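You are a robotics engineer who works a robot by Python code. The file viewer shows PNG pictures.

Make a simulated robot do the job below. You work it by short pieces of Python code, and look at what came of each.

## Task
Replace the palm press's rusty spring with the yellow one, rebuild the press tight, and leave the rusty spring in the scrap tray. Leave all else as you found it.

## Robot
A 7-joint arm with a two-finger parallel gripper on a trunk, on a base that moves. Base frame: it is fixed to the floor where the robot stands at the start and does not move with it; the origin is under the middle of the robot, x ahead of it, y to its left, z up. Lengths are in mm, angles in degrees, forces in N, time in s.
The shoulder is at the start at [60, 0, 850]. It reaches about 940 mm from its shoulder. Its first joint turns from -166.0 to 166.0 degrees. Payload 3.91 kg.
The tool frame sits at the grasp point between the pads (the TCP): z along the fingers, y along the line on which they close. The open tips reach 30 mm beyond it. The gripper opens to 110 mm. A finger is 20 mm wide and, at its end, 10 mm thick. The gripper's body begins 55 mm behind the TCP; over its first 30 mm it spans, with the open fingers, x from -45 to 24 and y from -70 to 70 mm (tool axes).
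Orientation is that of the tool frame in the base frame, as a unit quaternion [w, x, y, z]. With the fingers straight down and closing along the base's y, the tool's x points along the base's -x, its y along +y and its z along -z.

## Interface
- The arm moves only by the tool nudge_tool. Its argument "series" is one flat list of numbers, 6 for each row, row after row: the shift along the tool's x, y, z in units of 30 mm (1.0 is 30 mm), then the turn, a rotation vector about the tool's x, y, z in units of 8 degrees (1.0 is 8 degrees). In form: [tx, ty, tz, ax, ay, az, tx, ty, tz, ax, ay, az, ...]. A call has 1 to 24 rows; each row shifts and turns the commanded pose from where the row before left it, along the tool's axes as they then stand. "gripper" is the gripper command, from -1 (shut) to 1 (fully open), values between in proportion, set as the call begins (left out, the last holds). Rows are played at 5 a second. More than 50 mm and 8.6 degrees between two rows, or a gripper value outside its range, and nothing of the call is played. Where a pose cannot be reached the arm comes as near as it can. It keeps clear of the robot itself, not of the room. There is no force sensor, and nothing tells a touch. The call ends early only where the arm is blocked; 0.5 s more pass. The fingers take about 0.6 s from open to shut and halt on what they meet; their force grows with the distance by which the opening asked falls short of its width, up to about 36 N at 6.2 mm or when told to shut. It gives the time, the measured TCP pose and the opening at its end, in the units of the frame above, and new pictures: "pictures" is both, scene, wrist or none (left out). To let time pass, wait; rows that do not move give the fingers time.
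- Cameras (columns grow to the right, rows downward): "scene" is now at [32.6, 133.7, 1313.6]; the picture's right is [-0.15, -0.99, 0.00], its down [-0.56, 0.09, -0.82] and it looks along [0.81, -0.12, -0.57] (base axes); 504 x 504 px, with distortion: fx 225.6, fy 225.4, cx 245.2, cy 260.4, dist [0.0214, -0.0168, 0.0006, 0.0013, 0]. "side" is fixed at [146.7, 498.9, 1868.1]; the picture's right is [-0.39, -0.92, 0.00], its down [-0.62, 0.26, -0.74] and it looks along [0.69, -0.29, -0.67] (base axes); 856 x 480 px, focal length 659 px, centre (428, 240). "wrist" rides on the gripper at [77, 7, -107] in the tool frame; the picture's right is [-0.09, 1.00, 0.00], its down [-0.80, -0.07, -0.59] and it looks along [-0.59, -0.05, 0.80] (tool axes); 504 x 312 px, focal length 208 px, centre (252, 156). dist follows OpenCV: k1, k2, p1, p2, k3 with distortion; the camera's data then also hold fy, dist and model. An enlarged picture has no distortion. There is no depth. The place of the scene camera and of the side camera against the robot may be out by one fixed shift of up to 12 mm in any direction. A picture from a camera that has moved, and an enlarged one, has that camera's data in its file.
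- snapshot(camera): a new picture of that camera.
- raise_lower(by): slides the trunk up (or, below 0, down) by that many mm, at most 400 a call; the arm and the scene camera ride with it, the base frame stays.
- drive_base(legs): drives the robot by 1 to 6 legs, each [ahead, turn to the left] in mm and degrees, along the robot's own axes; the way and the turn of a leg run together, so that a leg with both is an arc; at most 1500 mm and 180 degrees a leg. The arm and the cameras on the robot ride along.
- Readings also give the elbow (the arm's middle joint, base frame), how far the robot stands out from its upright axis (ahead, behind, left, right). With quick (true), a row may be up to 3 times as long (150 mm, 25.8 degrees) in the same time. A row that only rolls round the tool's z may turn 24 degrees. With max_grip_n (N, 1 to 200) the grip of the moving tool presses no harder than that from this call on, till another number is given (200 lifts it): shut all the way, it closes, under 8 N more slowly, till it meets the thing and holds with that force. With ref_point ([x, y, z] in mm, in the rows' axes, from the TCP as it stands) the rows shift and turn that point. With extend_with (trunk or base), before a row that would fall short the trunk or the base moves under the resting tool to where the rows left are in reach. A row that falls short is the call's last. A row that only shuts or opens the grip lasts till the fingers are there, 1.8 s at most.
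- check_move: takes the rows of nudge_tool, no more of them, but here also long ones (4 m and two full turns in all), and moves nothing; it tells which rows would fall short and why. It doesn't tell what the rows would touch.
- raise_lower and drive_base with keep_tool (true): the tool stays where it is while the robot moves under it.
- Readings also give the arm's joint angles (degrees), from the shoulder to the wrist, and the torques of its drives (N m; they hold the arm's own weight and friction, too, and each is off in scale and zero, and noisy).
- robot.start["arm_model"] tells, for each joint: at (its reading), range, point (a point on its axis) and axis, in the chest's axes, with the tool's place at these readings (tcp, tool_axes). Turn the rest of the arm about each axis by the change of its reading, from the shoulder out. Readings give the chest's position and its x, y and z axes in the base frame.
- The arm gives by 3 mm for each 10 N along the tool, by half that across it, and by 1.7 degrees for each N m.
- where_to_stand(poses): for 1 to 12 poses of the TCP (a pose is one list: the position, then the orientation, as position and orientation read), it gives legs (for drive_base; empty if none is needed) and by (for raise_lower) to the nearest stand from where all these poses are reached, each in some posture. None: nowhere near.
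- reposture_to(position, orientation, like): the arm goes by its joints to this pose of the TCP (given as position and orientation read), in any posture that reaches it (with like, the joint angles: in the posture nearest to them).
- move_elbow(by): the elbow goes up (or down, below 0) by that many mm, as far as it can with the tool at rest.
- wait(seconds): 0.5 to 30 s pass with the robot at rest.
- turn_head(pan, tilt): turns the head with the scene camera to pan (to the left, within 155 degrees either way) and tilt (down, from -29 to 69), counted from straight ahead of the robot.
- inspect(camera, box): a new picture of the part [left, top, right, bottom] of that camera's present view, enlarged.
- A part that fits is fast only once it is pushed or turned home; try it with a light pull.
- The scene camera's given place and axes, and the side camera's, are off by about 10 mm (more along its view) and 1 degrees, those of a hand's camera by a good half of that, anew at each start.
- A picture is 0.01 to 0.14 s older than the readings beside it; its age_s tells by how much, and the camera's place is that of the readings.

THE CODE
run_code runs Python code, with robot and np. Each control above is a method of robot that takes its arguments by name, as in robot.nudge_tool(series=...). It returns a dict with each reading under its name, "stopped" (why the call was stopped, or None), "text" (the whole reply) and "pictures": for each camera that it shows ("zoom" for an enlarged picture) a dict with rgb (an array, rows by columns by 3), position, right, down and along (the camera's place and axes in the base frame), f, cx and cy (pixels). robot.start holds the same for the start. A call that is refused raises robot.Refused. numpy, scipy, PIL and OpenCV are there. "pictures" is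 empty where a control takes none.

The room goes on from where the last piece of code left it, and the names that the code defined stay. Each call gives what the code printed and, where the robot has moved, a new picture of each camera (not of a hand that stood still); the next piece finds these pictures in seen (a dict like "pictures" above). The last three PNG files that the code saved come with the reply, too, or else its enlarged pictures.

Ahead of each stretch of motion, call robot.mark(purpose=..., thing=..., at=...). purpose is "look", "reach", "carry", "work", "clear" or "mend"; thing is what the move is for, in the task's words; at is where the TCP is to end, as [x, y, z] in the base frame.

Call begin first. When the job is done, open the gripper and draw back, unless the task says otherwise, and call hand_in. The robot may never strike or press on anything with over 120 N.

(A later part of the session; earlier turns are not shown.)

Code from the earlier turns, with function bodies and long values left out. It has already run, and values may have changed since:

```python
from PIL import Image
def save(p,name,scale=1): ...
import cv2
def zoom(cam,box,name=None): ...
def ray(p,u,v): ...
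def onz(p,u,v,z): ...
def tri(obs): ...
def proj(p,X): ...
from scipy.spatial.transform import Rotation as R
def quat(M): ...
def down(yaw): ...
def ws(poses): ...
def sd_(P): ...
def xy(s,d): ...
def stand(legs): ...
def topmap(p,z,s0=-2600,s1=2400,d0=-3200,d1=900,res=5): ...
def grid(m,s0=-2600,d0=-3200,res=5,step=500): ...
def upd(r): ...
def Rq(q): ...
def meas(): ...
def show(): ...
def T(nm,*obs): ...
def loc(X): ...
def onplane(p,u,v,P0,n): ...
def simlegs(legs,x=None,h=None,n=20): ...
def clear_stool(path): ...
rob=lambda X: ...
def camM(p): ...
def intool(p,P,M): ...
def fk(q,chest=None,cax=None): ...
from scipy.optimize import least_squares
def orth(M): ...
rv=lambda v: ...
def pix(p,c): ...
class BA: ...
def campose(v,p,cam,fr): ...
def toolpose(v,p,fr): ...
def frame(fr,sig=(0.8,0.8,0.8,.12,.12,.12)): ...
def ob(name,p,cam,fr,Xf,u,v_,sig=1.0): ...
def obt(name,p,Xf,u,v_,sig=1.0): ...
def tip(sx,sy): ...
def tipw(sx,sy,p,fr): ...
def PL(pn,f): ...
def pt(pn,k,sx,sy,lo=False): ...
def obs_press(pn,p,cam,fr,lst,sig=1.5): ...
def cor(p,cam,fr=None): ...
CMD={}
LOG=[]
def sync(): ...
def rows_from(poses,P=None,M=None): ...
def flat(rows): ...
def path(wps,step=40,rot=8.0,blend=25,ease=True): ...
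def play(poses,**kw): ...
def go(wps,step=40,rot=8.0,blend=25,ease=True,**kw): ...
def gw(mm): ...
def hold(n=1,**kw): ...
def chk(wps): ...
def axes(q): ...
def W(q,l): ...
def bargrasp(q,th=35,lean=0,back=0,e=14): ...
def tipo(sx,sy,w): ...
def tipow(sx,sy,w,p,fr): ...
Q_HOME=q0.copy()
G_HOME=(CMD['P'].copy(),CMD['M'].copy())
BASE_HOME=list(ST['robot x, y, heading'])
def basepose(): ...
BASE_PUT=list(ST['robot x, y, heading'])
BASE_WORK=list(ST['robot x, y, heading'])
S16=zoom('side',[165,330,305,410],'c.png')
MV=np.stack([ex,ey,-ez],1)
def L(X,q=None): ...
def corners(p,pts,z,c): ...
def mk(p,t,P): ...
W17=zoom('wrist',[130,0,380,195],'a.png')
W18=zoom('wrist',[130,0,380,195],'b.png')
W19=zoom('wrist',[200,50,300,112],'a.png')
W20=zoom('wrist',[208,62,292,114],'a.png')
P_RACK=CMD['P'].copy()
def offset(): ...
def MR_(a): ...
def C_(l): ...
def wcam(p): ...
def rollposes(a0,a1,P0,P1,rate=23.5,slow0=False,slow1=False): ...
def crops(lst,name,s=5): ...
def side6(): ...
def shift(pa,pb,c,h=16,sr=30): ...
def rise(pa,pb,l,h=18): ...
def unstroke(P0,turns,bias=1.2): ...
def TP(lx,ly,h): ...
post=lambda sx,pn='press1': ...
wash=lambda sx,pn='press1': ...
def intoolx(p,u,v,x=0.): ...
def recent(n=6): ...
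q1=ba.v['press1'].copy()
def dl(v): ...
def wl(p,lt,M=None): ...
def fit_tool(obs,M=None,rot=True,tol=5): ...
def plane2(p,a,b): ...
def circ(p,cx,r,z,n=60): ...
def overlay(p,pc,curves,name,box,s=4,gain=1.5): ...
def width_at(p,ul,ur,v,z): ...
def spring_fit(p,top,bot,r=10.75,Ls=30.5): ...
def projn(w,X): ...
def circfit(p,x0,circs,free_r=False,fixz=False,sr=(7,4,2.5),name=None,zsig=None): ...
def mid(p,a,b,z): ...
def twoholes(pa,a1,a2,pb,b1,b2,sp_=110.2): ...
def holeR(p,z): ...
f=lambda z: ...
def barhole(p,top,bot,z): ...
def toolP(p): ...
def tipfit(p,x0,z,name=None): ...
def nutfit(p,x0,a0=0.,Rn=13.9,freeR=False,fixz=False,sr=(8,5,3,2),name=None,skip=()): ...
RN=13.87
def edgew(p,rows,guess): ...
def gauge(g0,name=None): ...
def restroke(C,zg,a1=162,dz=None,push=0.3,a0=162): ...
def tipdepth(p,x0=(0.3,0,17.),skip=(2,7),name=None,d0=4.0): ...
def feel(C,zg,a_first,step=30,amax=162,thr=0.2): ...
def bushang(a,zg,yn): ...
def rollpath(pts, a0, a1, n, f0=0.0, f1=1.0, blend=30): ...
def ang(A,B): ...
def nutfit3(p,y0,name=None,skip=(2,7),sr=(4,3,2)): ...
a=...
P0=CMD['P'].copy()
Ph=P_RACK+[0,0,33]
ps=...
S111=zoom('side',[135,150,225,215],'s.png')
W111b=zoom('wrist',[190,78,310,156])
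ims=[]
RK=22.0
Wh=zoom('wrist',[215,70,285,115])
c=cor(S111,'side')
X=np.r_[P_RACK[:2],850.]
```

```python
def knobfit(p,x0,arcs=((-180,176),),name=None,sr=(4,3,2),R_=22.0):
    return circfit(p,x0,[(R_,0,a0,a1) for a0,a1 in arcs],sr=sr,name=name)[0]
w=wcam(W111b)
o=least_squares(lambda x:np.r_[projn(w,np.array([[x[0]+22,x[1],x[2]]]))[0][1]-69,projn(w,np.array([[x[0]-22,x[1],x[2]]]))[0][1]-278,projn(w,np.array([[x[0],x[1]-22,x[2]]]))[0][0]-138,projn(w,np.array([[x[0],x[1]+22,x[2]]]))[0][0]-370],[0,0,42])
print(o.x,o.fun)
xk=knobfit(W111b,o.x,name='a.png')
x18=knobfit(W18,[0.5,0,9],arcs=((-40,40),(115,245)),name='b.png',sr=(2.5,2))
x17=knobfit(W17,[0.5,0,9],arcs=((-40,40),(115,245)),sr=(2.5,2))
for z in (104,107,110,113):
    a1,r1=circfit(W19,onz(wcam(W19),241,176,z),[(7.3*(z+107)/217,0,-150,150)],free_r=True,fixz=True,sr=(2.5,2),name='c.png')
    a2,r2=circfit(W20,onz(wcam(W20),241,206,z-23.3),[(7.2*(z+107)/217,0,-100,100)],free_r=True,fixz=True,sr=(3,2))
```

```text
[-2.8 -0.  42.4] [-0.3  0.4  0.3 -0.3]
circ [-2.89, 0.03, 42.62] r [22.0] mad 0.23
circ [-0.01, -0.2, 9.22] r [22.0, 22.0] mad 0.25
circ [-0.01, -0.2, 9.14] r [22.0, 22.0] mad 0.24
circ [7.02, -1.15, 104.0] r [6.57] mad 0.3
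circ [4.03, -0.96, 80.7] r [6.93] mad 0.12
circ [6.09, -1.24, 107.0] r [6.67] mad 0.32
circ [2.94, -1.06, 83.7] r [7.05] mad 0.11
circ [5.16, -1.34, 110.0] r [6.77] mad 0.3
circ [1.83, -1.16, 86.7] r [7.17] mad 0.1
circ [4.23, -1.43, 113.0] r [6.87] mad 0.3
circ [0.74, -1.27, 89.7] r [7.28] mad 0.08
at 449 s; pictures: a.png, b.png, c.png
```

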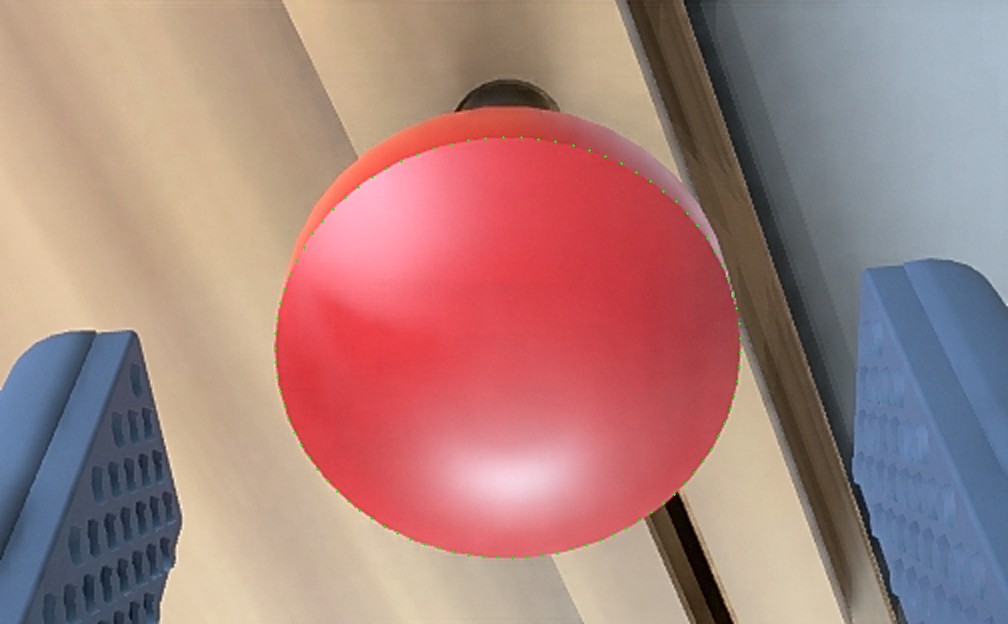

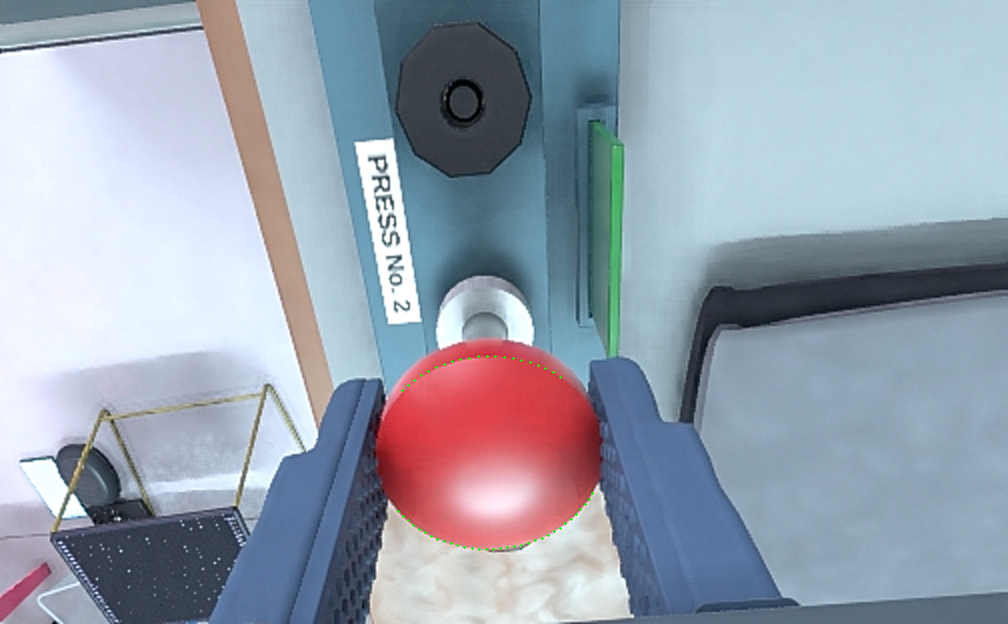

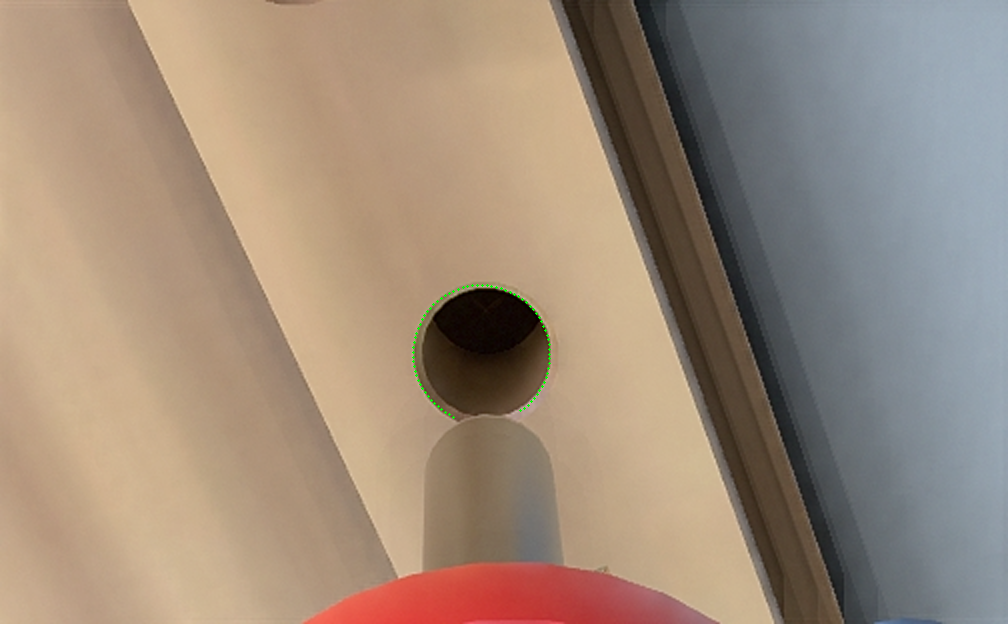

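```python
for z20 in (85,88,91):
    z=z20+(1048.0-1038.6); r=7.05+(z20-83.7)*0.038
    e=onz(wcam(Wh),256,123.5,z); print(z,e[0]-r,e[1],'lean',np.degrees(np.arctan2(e[0]-r-0.4-xk[0],z-xk[2])).round(2))
# plunger end in the old grip
print(onz(wcam(W20),241,175,91),onz(wcam(W19),245,208,91))
# rack top height from the side camera
print(onz(c,411,270,838),onz(c,411,270,842),onz(c,411,270,846))
```

```text
94.40000000000009 0.26391617693033353 1.5979366588369661 lean 3.05
97.40000000000009 -0.8165410221221805 1.543175414754808 lean 1.75
100.40000000000009 -1.8969982211746865 1.4884141706726504 lean 0.59
[ 5.6 -0.8 91. ] [ 5.4 -0.4 91. ]
[1616.9  587.3  838. ] [1611.2  587.   842. ] [1605.4  586.7  846. ]
at 449 s; pictures: none, as the robot has not moved
```

```python
Mk=MV@rv(np.array([-0.5,1.5,0]))
P0=CMD['P'].copy()
Pk=P0+MV@(xk+[0.4,0,0])-Mk@np.array([0,0,9.2])
play([(P0+(Pk-P0)*f,MV@rv(np.array([-0.5,1.5,0])*min(1,f*1.5))) for f in (0.3,0.65,0.9,1.0)],gripper=gw(56))
W112=zoom('wrist',[180,95,320,185])
xk=knobfit(W112,[0,0,9.2],arcs=((-60,60),(100,260)),name='a.png',sr=(5,3,2))
assert abs(xk[0])<2 and abs(xk[1])<2 and abs(xk[2]-9.2)<2.5
hold(1,gripper=-1)
W113=zoom('wrist',[180,95,320,185])
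xk=knobfit(W113,[xk[0],0,xk[2]],arcs=((-60,60),(115,245)),name='a.png',sr=(5,3,2))
```

```text
t 450.6 cmd [1610.6  586.7  906.6] err [ 1.7 -0.2 -0.7] rot [-0.   0.2 -0.2] w 56.0 q [-55.2, 54.4, -34.9, 80.3, 35.6, 55.3, 102.3] tq [-0.05, -24.79, -4.83, -6.23, -0.04, 0.06, -0.2] cz 1084.8
circ [0.75, -0.4, 7.2] r [22.0, 22.0] mad 0.27
t 451.6 cmd [1610.6  586.7  906.6] err [ 2.1 -0.5 -0.5] rot [-0.   0.3 -0.2] w 42.4 q [-55.2, 54.5, -35.0, 80.2, 35.6, 55.4, 102.4] tq [-0.14, -23.27, -4.47, -5.71, 0.03, -0.09, -0.22] cz 1084.8
circ [0.81, 0.05, 7.24] r [22.0, 22.0] mad 0.47
at 452 s; pictures: scene, wrist, side, a.png
```

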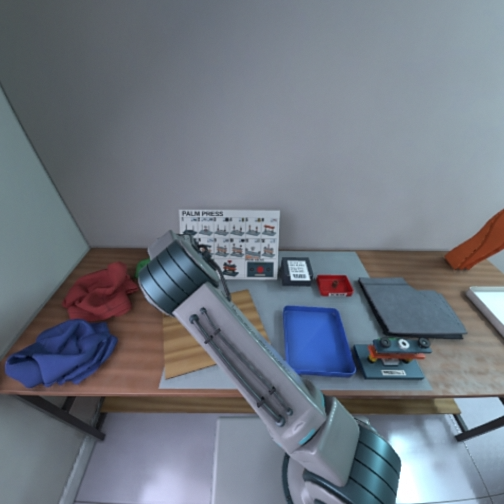

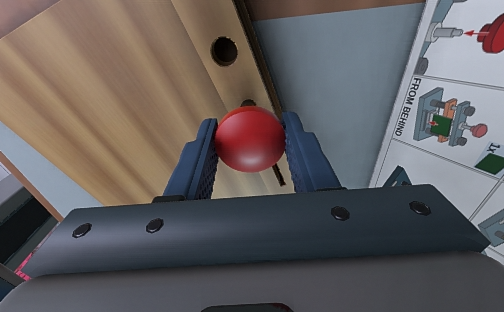

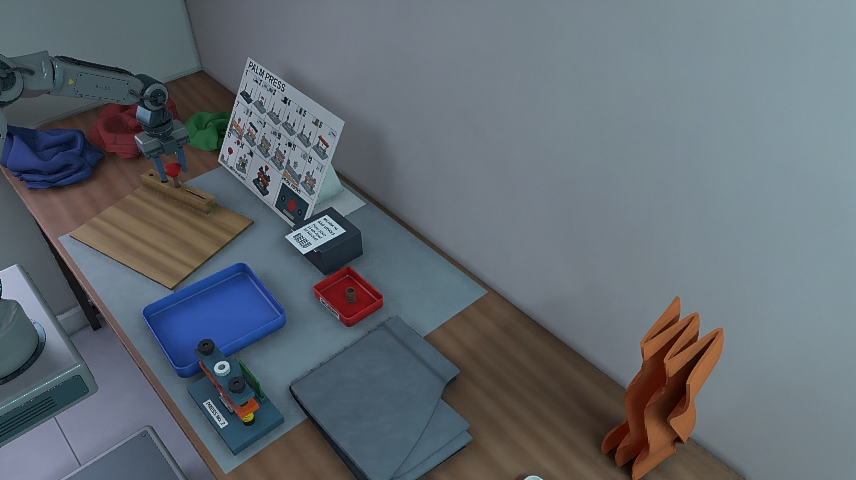

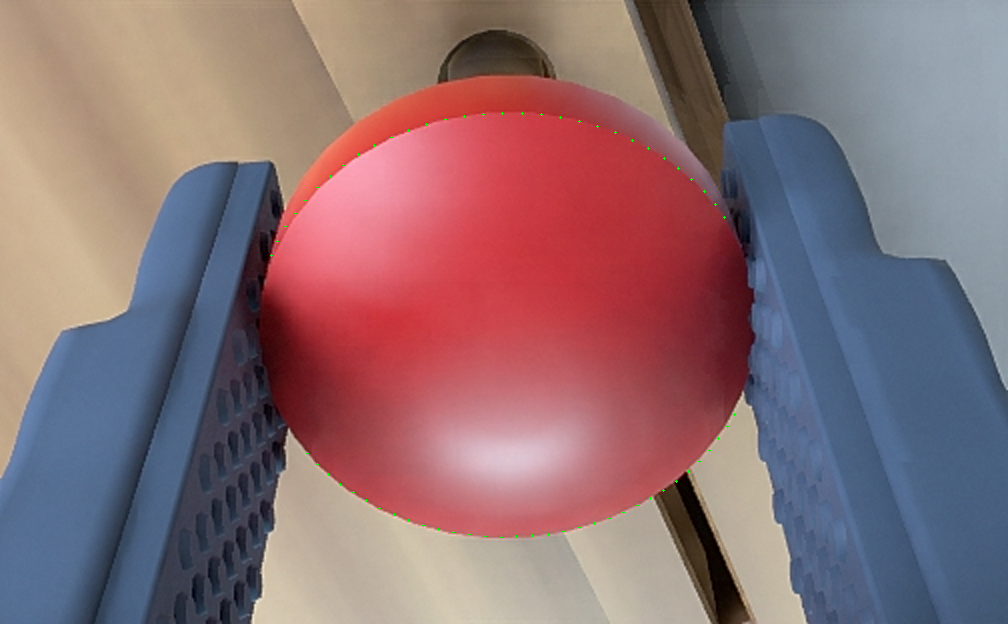

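```python
P0=CMD['P'].copy()
Ph=np.r_[926.4,574.0,1034.5]-MV@np.array([0.8,0,0])
mk('carry','knob and plunger',np.r_[Ph[:2],979])
up=-Mk[:,2]
first=[(P0+up*d,Mk) for d in (5,14,28,48)]
_c=dict(CMD); CMD['P'],CMD['M']=first[-1][0].copy(),Mk
rest=path([(np.r_[P0[:2]-[25,0],1005],MV),(np.r_[P0[:2]+(Ph[:2]-P0[:2])*0.55,1060],MV),(np.r_[Ph[:2],1058],MV),(Ph,MV)],46,8.0,35,True)
CMD.update(_c)
print(len(first)+len(rest))
play(first+rest)
W114=zoom('wrist',[205,62,290,115],'w.png'); W114k=zoom('wrist',[180,95,320,185])
xk=knobfit(W114k,xk,arcs=((-60,60),(115,245)),sr=(5,3,2))
S114=zoom('side',[180,290,270,400],'s.png')
```

```text
22
t 456.6 cmd [ 925.6  573.7 1034.5] err [ 1.4  0.5 -0.3] rot [-0.1 -0.1 -0.2] w 42.4 q [-0.1, 22.2, -56.1, 117.9, 23.7, 51.7, 21.6] tq [-0.7, -12.78, -3.24, -6.15, -0.14, 0.11, -0.1] cz 1085.1
circ [0.78, 0.01, 7.22] r [22.0, 22.0] mad 0.42
at 457 s; pictures: scene, wrist, side, w.png, s.png
```

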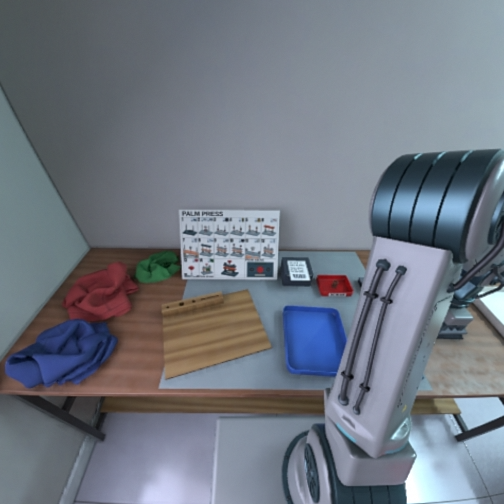

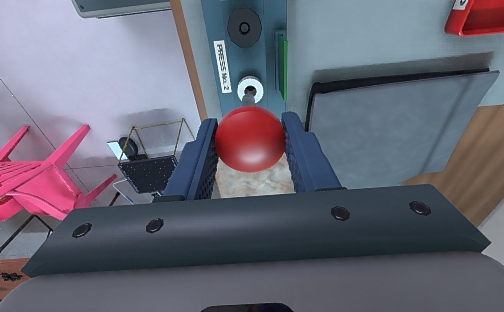

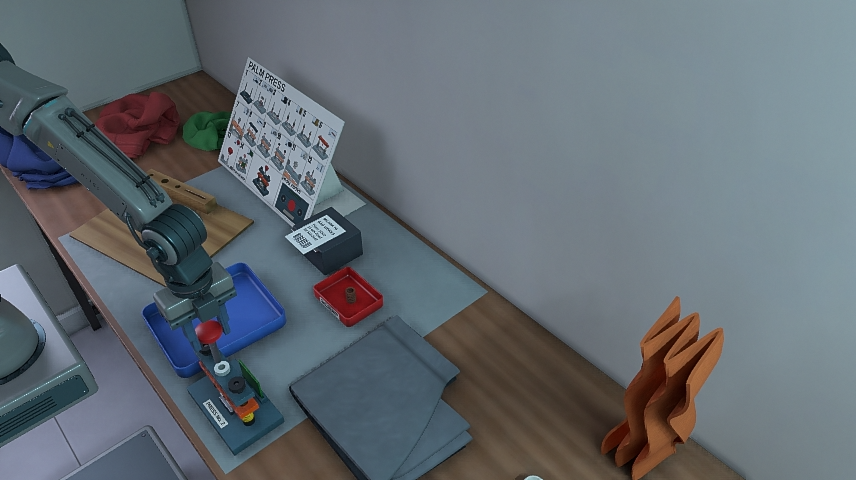

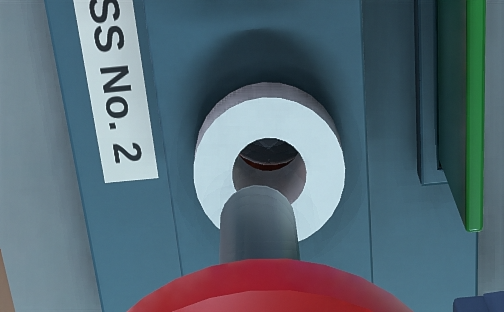

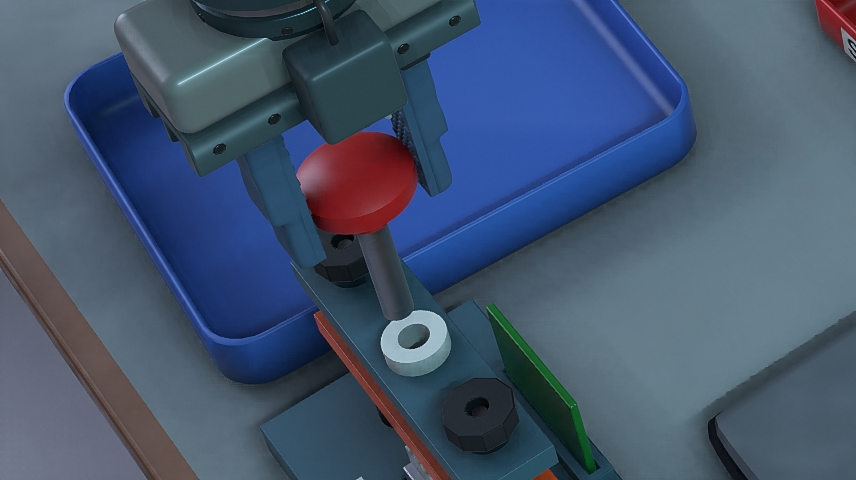

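```python
xg,rg=circfit(W114,onz(wcam(W114),269,173,108),[(13.07,0,-135,135)],sr=(4,3,2),name='a.png')
xg_b,rb=circfit(W114,xg,[(6.25,0,-100,100)],sr=(3,2),fixz=True,free_r=True)
e=onz(wcam(W114),258,185,88.3)
xp,rp=circfit(W114,[e[0]-6,-1.0,88.0],[(5.9,0,-85,85)],sr=(4,3,2),fixz=True,free_r=True,name='b.png')
xp19,_=circfit(W19,[-0.4,-0.4,90.0],[(5.9,0,-85,85)],sr=(4,3,2),fixz=True,free_r=True)
xp20,_=circfit(W20,[-0.4,-0.4,90.0],[(5.9,0,-60,60)],sr=(4,3,2),fixz=True,free_r=True)
x18g,_=circfit(W18,onz(wcam(W18),243,165,72.5),[(13.07,0,-100,100)],sr=(3,2),name='c.png')
```

```text
circ [-1.46, 0.76, 109.69] r [13.07] mad 0.22
circ [-1.47, 0.75, 109.69] r [6.39] mad 0.04
circ [-1.35, -1.28, 88.0] r [5.92] mad 0.02
circ [0.06, -1.13, 90.0] r [5.91] mad 0.3
circ [-0.01, -1.15, 90.0] r [6.01] mad 0.11
circ [0.36, -0.95, 81.31] r [13.07] mad 0.22
at 457 s; pictures: a.png, b.png, c.png
```

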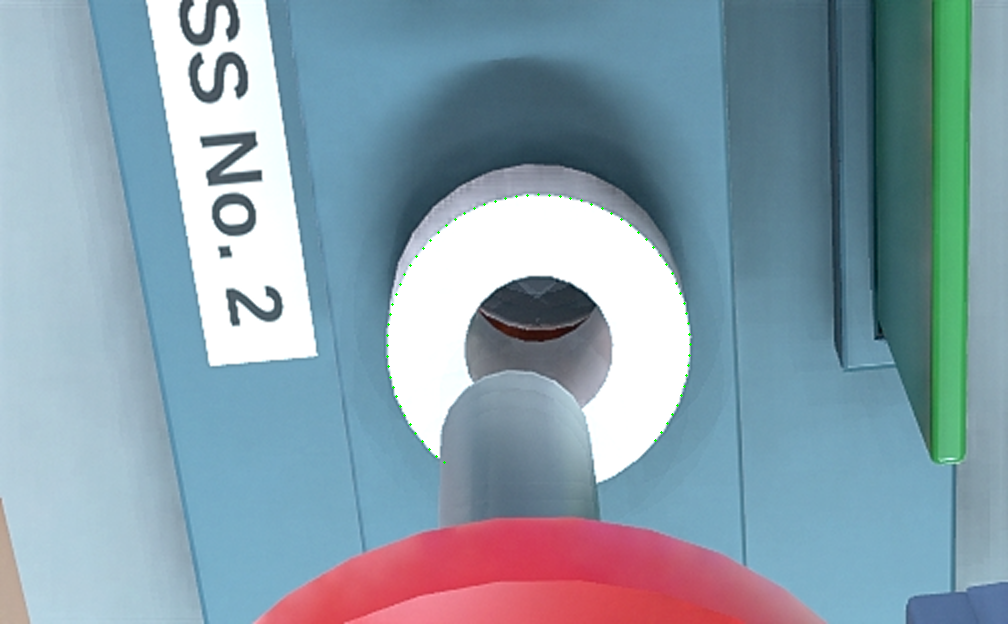

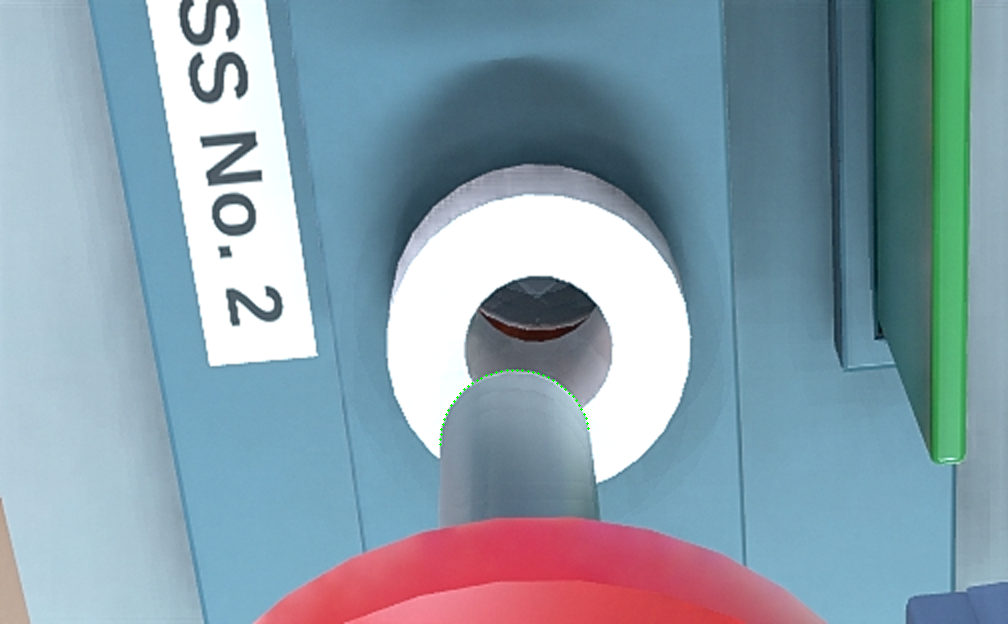

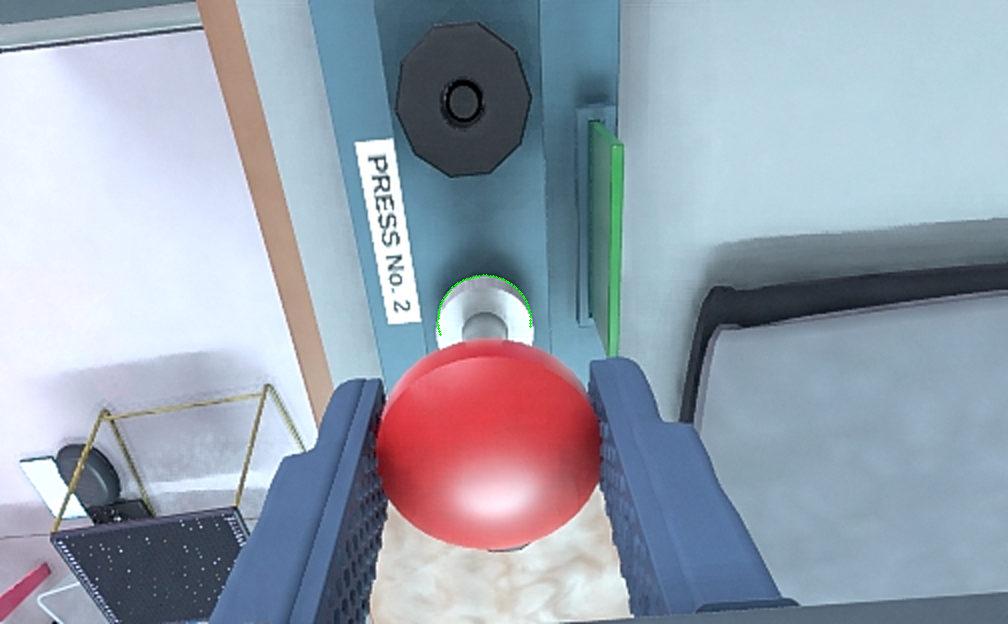

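```python
P0=CMD['P'].copy()
endk=np.array([-1.35,-1.28,88.0])
Pt=P0+MV@(xg-[0,0,3.0])-Mk@endk
play([(P0+(Pt-P0)*f,MV@rv(np.array([-0.5,1.5,0])*min(1,f*1.5))) for f in (0.35,0.7,0.92,1.0)])
def plungegap(zg):
    p=zoom('wrist',[205,68,290,121],'w.png')
    xg,_=circfit(p,[endk[0],endk[1],zg],[(13.07,0,-130,130)],sr=(8,4,3,2),name='a.png')
    xp,_=circfit(p,endk,[(5.92,0,-85,85)],sr=(2,1.5),fixz=True)
    return p,xg,xp
W115,xg,xp=plungegap(91)
```

```text
t 457.7 cmd [ 923.8  571.8 1015.8] err [ 1.2 -0.1  1.7] rot [-0.1  0.2 -0.2] w 42.4 q [3.3, 24.4, -53.4, 118.2, 27.1, 50.7, 18.5] tq [-0.07, -12.78, -3.19, -6.0, -0.03, 0.12, -0.23] cz 1085.1
circ [-1.09, -1.73, 91.5] r [13.07] mad 0.24
circ [-1.34, -1.29, 88.0] r [5.92] mad 0.23
at 458 s; pictures: scene, wrist, side, w.png, a.png
```

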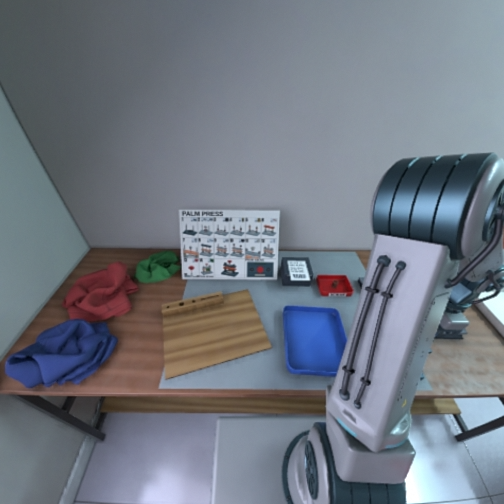

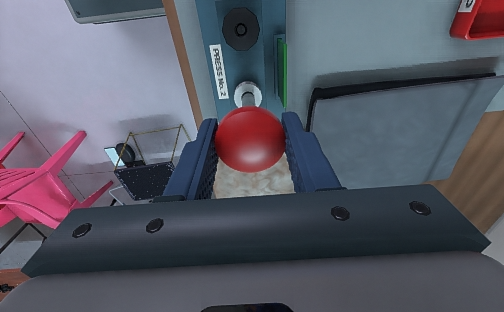

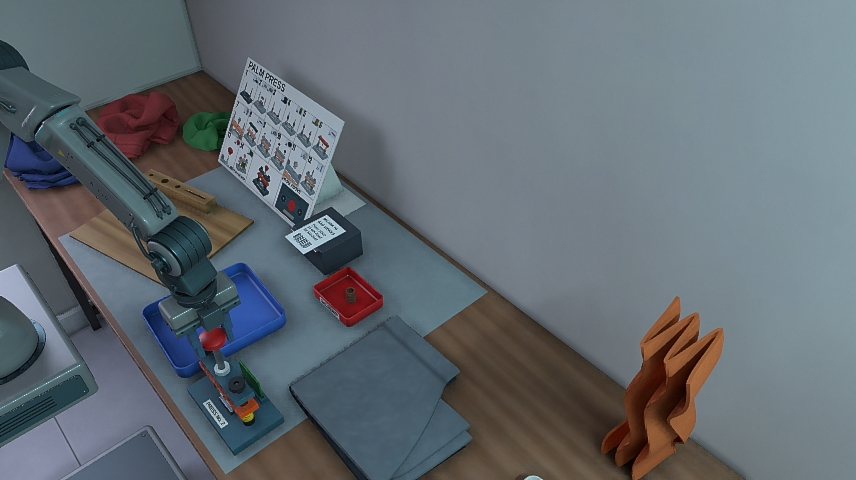

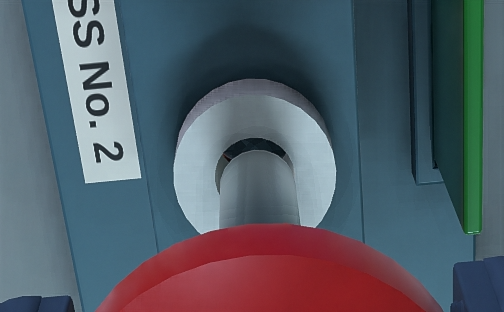

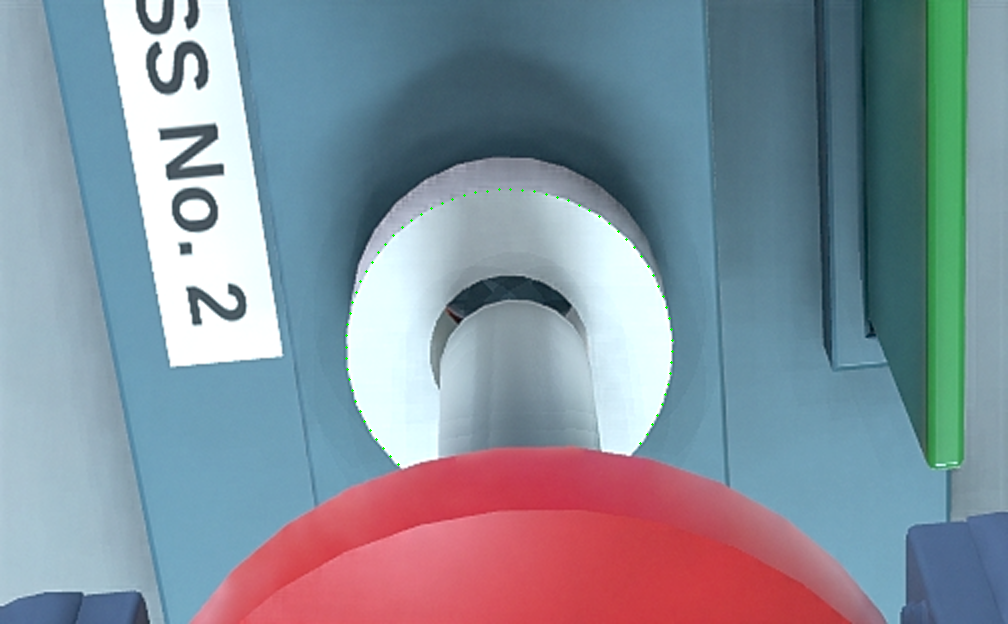

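```python
P1=CMD['P']+MV@np.array([0.3,-0.42,0])
play([(P1-[0,0,d],Mk) for d in (1.0,3.0,5.0,7.5)])
p=zoom('wrist',[205,68,290,121],'w.png')
xg2,_=circfit(p,[endk[0],endk[1],84.5],[(13.07,0,-110,110)],sr=(8,4,3,2),name='a.png')
Wk=zoom('wrist',[180,95,320,185]); knobfit(Wk,xk,arcs=((-60,60),(115,245)),sr=(5,3,2))
```

```text
t 458.9 cmd [ 923.9  572.2 1008.3] err [0.2 0.6 0.4] rot [-0.1  0.2 -0.2] w 42.4 q [4.1, 25.1, -52.7, 118.7, 28.0, 49.7, 17.6] tq [0.06, -13.06, -3.24, -6.29, 0.08, 0.07, -0.2] cz 1085.1
circ [-1.53, -1.09, 84.19] r [13.07] mad 0.24
circ [0.75, 0.04, 7.25] r [22.0, 22.0] mad 0.36
at 459 s; pictures: scene, wrist, side, w.png, a.png
```

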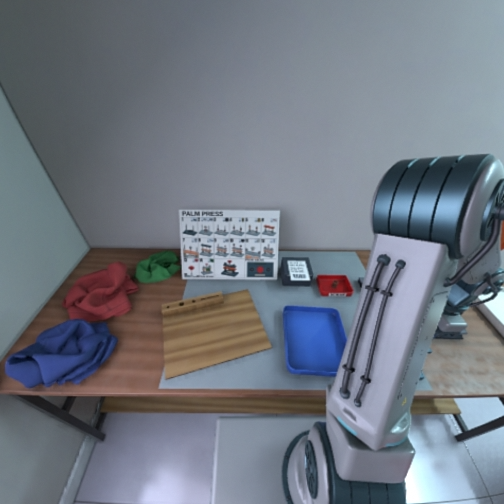

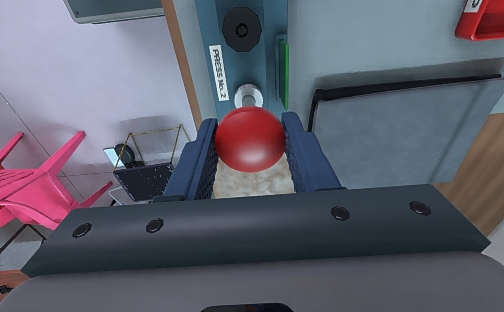

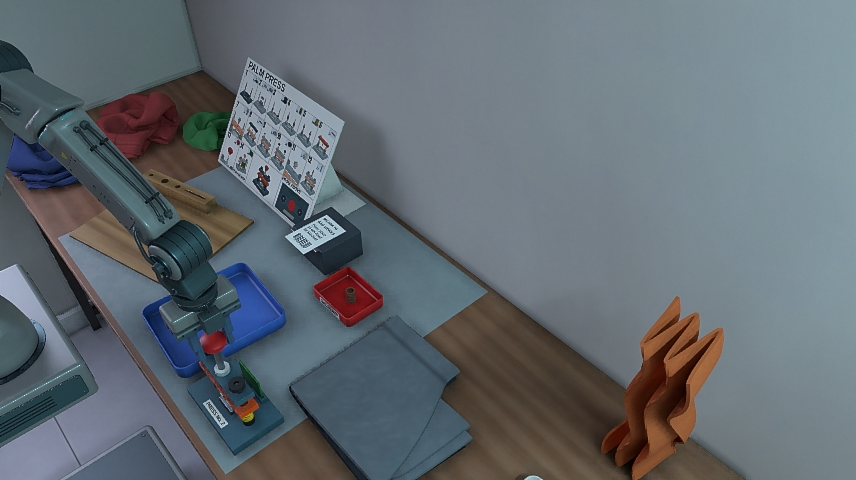

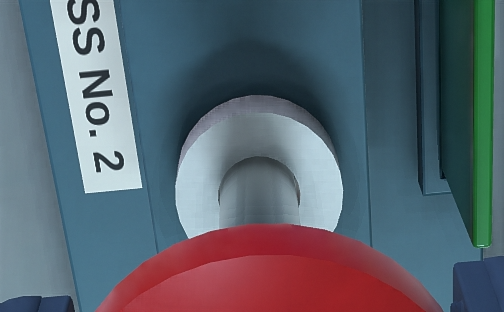

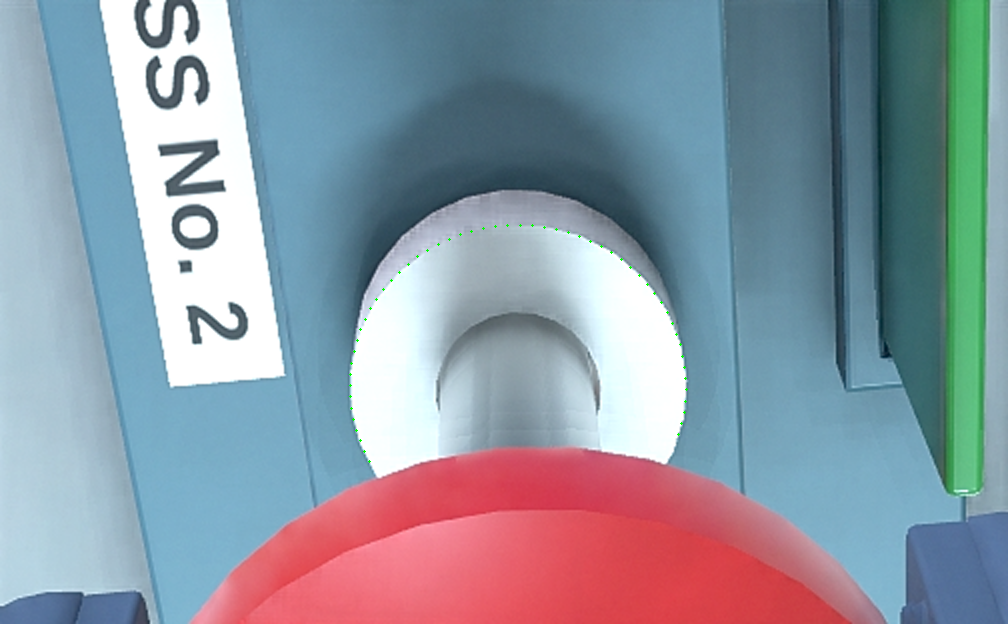

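```python
P1=CMD['P'].copy()
play([(P1-[0,0,d],Mk) for d in (4,10,17,24,29,32.3)])
p=zoom('wrist',[180,10,320,185],'w.png'); W116=p
Wk=zoom('wrist',[180,95,320,185]); knobfit(Wk,xk,arcs=((-60,60),(115,245)),sr=(5,3,2))
Wn=zoom('wrist',[190,5,300,85])
g=np.array([55.1,-0.3,43.])
ynl=nutfit(Wn,onz(wcam(Wn),*proj(wcam(Wn),g)[0],43.),a0=-51.7,Rn=RN,sr=(14,8,5,3,2),name='f.png')
yn17=nutfit(W17,onz(wcam(W17),229,54,44.),a0=18,Rn=RN,sr=(5,3,2),name='b.png')
```

```text
t 460.2 cmd [923.9 572.2 976. ] err [0.7 1.3 3.3] rot [-0.1  0.2 -0.2] w 42.4 q [6.1, 28.7, -50.7, 120.1, 32.7, 46.4, 13.5] tq [0.55, -10.83, -2.63, -3.39, -0.1, -0.17, -0.2] cz 1086.2
circ [0.83, -0.0, 7.13] r [22.0, 22.0] mad 0.51
nut [56.04, -0.75, 45.05, -51.18, 13.87] mad 0.04
nut [55.54, -0.92, 44.55, 18.25, 13.87] mad 0.23
at 460 s; pictures: scene, wrist, side, w.png, f.png, b.png
```

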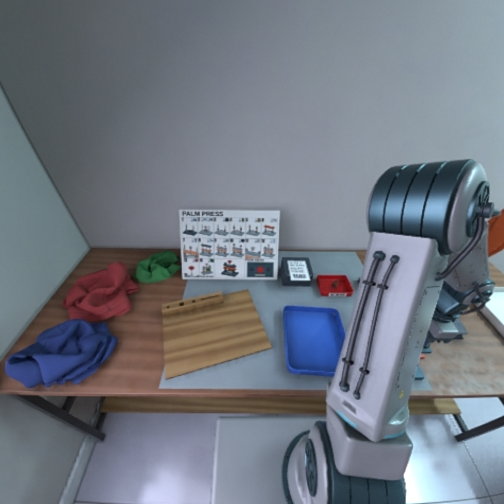

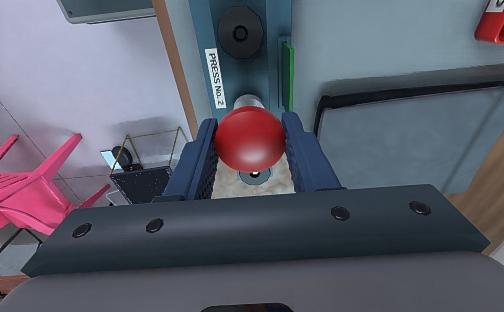

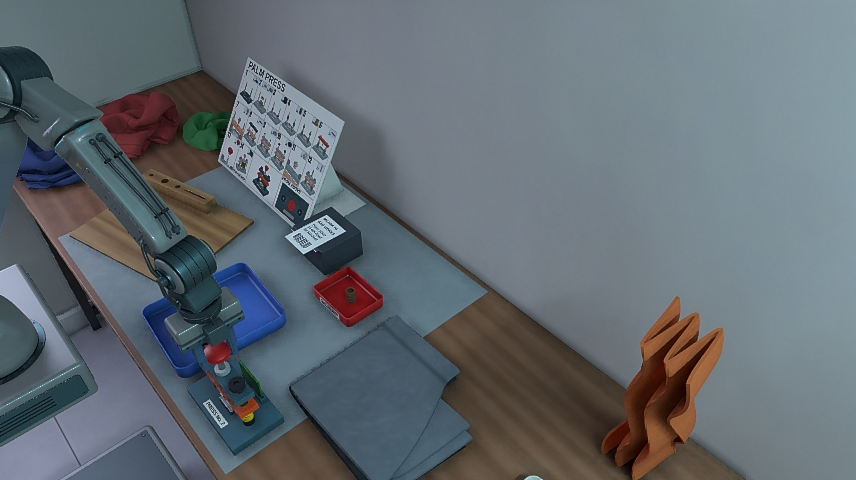

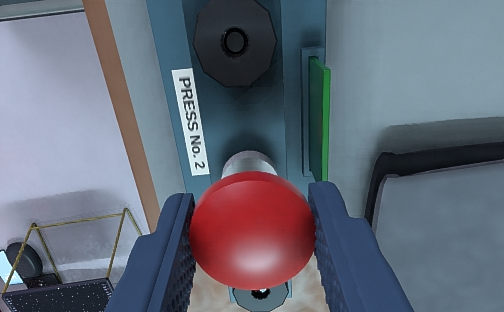

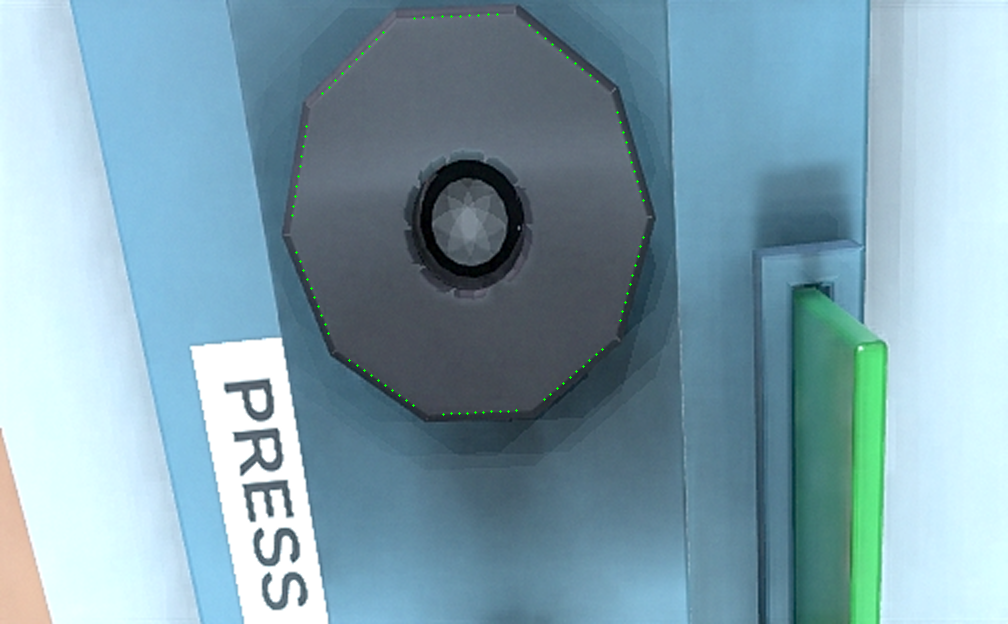

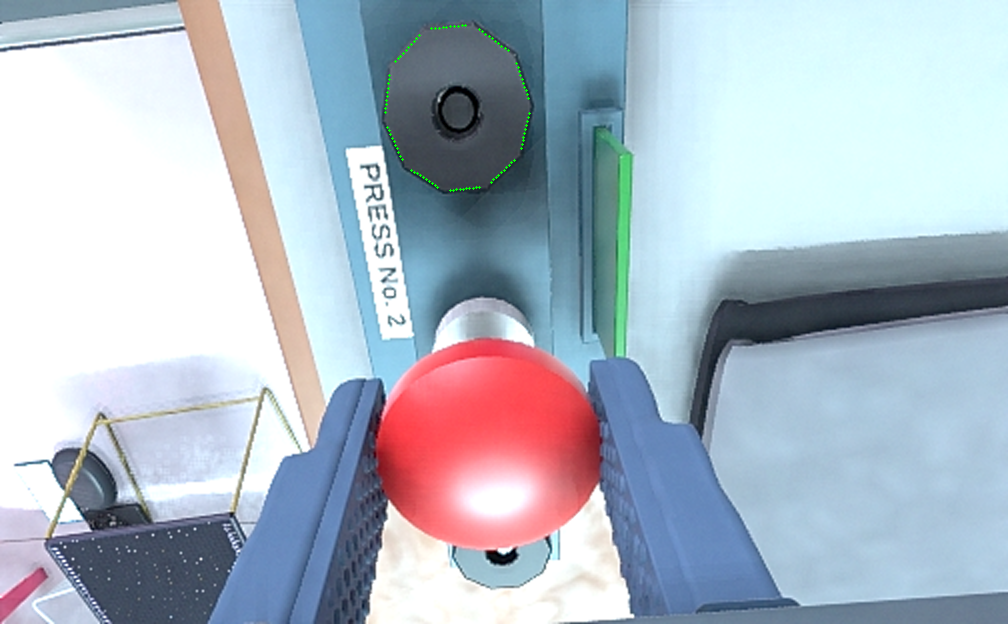

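```python
mk('clear','knob and plunger',CMD['P']+[0,0,45])
hold(1,gripper=gw(62))
Wk=zoom('wrist',[180,95,320,185]); xk2=knobfit(Wk,[0.8,0,6],sr=(8,5,3,2),name='a.png')
Wn=zoom('wrist',[190,5,300,85])
ynl=nutfit(Wn,ynl[:3]-[0,0,1],a0=-51.2,Rn=RN,sr=(14,8,5,3,2))
print('nut top below knob rim',ynl[2]-xk2[2]-56*np.sin(np.radians(1.5)))
for nm in ('S14','S16','S16c','S18','S22','S22r','S24','S28p','S31','S87','S88'):
    p=globals()[nm]
    if isinstance(p,dict) and 'rgb' in p: print(nm,p['rgb'].shape,round(p['f']),np.round(p['position']),p['cx'],p['cy'])
    else: print(nm,type(p))
```

```text
t 460.9 cmd [923.9 572.2 976. ] err [ 1.6  0.6 -0.2] rot [-0.2  0.1 -0.2] w 62.6 q [6.4, 28.9, -50.3, 120.3, 33.1, 46.0, 13.2] tq [-0.39, -14.31, -3.33, -4.72, -0.12, -0.02, -0.15] cz 1085.9
circ [0.61, -0.25, 4.03] r [22.0] mad 0.72
nut [56.03, -0.64, 41.7, -51.21, 13.87] mad 0.04
nut top below knob rim 36.19648220064118
S14 (480, 856, 3) 2261 [ 147.  499. 1868.] 1038.3 -308.6
S16 (480, 856, 3) 3956 [ 147.  499. 1868.] 1586.0 -540.0
S16c (480, 856, 3) 3956 [ 133.  509. 1872.] 1586.0 -540.0
S18 (480, 856, 3) 2877 [ 147.  499. 1868.] 1270.2 -305.5
S22 (480, 856, 3) 2877 [ 147.  499. 1868.] 1270.2 -305.5
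S22r (480, 856, 3) 4220 [ 147.  499. 1868.] 2015.2 640.0
S24 (480, 856, 3) 2877 [ 147.  499. 1868.] 1270.2 -305.5
S28p (480, 856, 3) 3956 [ 147.  499. 1868.] 1676.0 -510.0
S31 (480, 856, 3) 3956 [ 147.  499. 1868.] 1676.0 -510.0
S87 (480, 856, 3) 3956 [ 147.  499. 1868.] 1646.0 -540.0
S88 (480, 856, 3) 3956 [ 147.  499. 1868.] 1646.0 -540.0
at 461 s; pictures: scene, wrist, side, a.png
```

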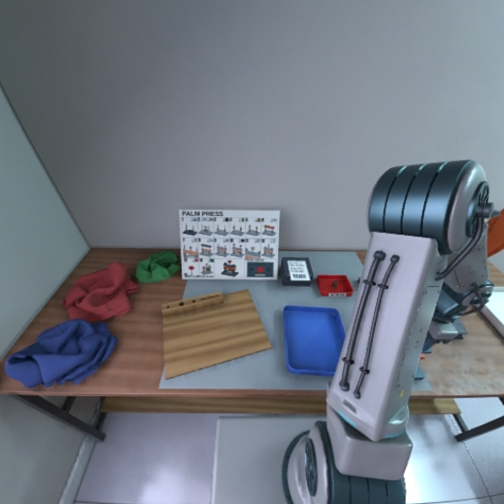

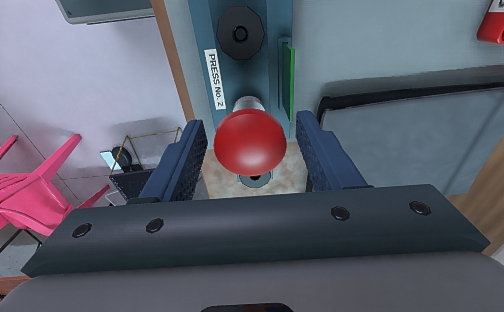

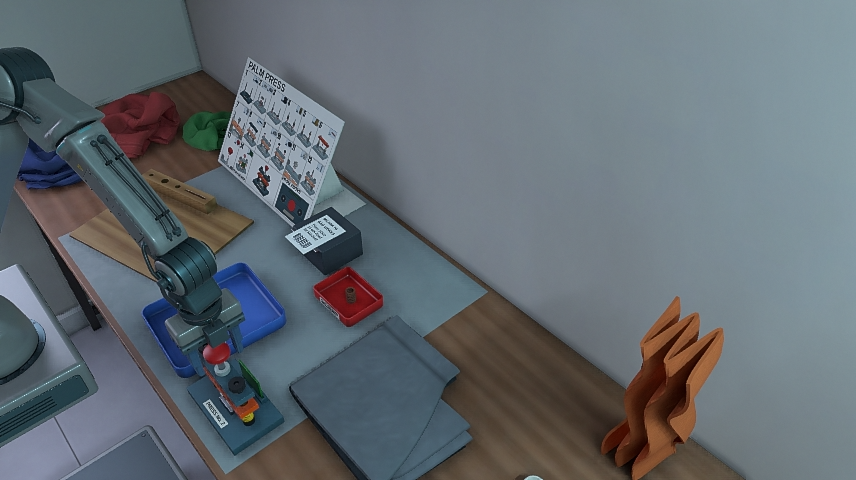

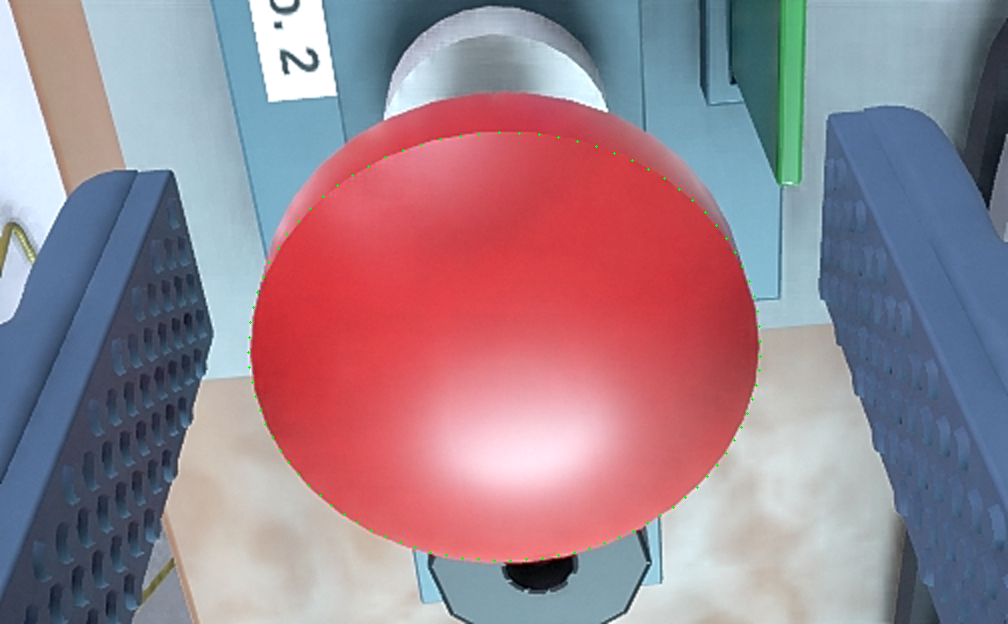

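```python
Sn=zoom('side',[175,330,295,410]); print(Sn['f'],Sn['cx'],Sn['cy'])
br=lambda p:np.clip(255*(p['rgb']/255.*1.4)**0.8,0,255).astype(np.uint8)
Image.fromarray(np.vstack([br(S16),br(Sn)])).save('a.png')
Sn2=zoom('side',[160,375,280,455]); 
print(G_HOME, Q_HOME, q1, BASE_PUT, BASE_HOME, BASE_WORK)
for l in LOG:
    if l[0]<100: print(l[0],l[1],np.degrees(R.from_matrix(MV.T@l[2]).as_rotvec()).round(1),l[3],l[4],l[5],l[6])
show()
```

```text
3956.4 1586.0 -540.0
(array([760.6,  17.6, 925.8]), array([[ 0.8,  0.3, -0.6],
       [ 0.2, -1. , -0.2],
       [-0.6,  0. , -0.8]])) [751.8  14.5 818.9  16.3] [926.3 573.6 818.7  19. ] [688.4, 933.7, -70.2] [733.5, 815.1, -70.2] [1096.6, 998.1, -70.5]
65.3 [794.7  28.1 972.4] [  0.8 -35.    2.4] [ 1.2  0.3 -1.5] [-0.  -0.3 -0.1] 69.8 [-1.05, -28.48, -4.26, -5.68, -0.56, -0.12, -0.23]
66.5 [760.6  17.6 925.8] [  0.8 -35.    2.6] [ 0.3 -1.4  1.1] [-0.  -0.3  0. ] 56.1 [-0.19, -28.59, -4.3, -5.45, -0.53, -0.13, -0.24]
67.5 [760.6  17.6 925.8] [  0.8 -35.    2.6] [0.6 0.3 0.3] [-0.   0.  -0.2] 36.0 [-0.93, -29.13, -5.0, -6.1, -0.59, -0.93, -0.15]
69.0 [760.6  17.6 940.8] [  0.8 -35.    2.6] [ -1.5  -1.1 -12.8] [ 0.7 -0.6 -0.1] 36.0 [0.1, -51.18, -13.16, -14.06, -4.28, -0.72, -0.14]
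72.0 [757.2  29.1 992.8] [  0.8 -35.    2.6] [-0.6 -0.3 -0.3] [ 0.3 -0.1 -0.1] 36.0 [-0.81, -50.54, -14.2, -14.55, -4.23, -1.01, -0.19]
82.8 [932.9 574.9 948.3] [ -0.1 -35.   -0.2] [ 0.3  0.6 -3.3] [-0.1  0.  -0.2] 36.0 [-1.02, -22.05, -13.49, -7.14, -3.28, 1.91, -0.05]
84.2 [932.9 574.9 924.3] [ -0.1 -35.   -0.2] [2.2 1.5 2.7] [-0.3  0.6 -0.2] 36.0 [0.42, -19.33, -10.48, -4.25, -1.99, 1.41, -0.16]
85.6 [932.9 574.9 924.3] [ -0.1 -35.   -0.2] [ 0.4  2.4 -2.5] [ 0.1 -0.2 -0.2] 69.9 [-0.48, -16.2, -5.64, -3.11, -0.52, 0.35, -0.17]
87.7 [ 930.8  553.  1069.9] [ 0.   0.  -0.2] [-1.   0.5 -2.1] [-0.4  0.1  0. ] 69.9 [-0.55, -8.93, -2.21, -6.47, -0.11, 0.03, -0.17]
t 460.9 stop None tcp [925.5, 572.8, 975.8] sd [743.5  91.5] w 62.6 q [6.4, 28.9, -50.3, 120.3, 33.1, 46.0, 13.2] base sd [1044.6 -254.4] h -70.5 chest z 1085.9
at 461 s; pictures: a.png
```

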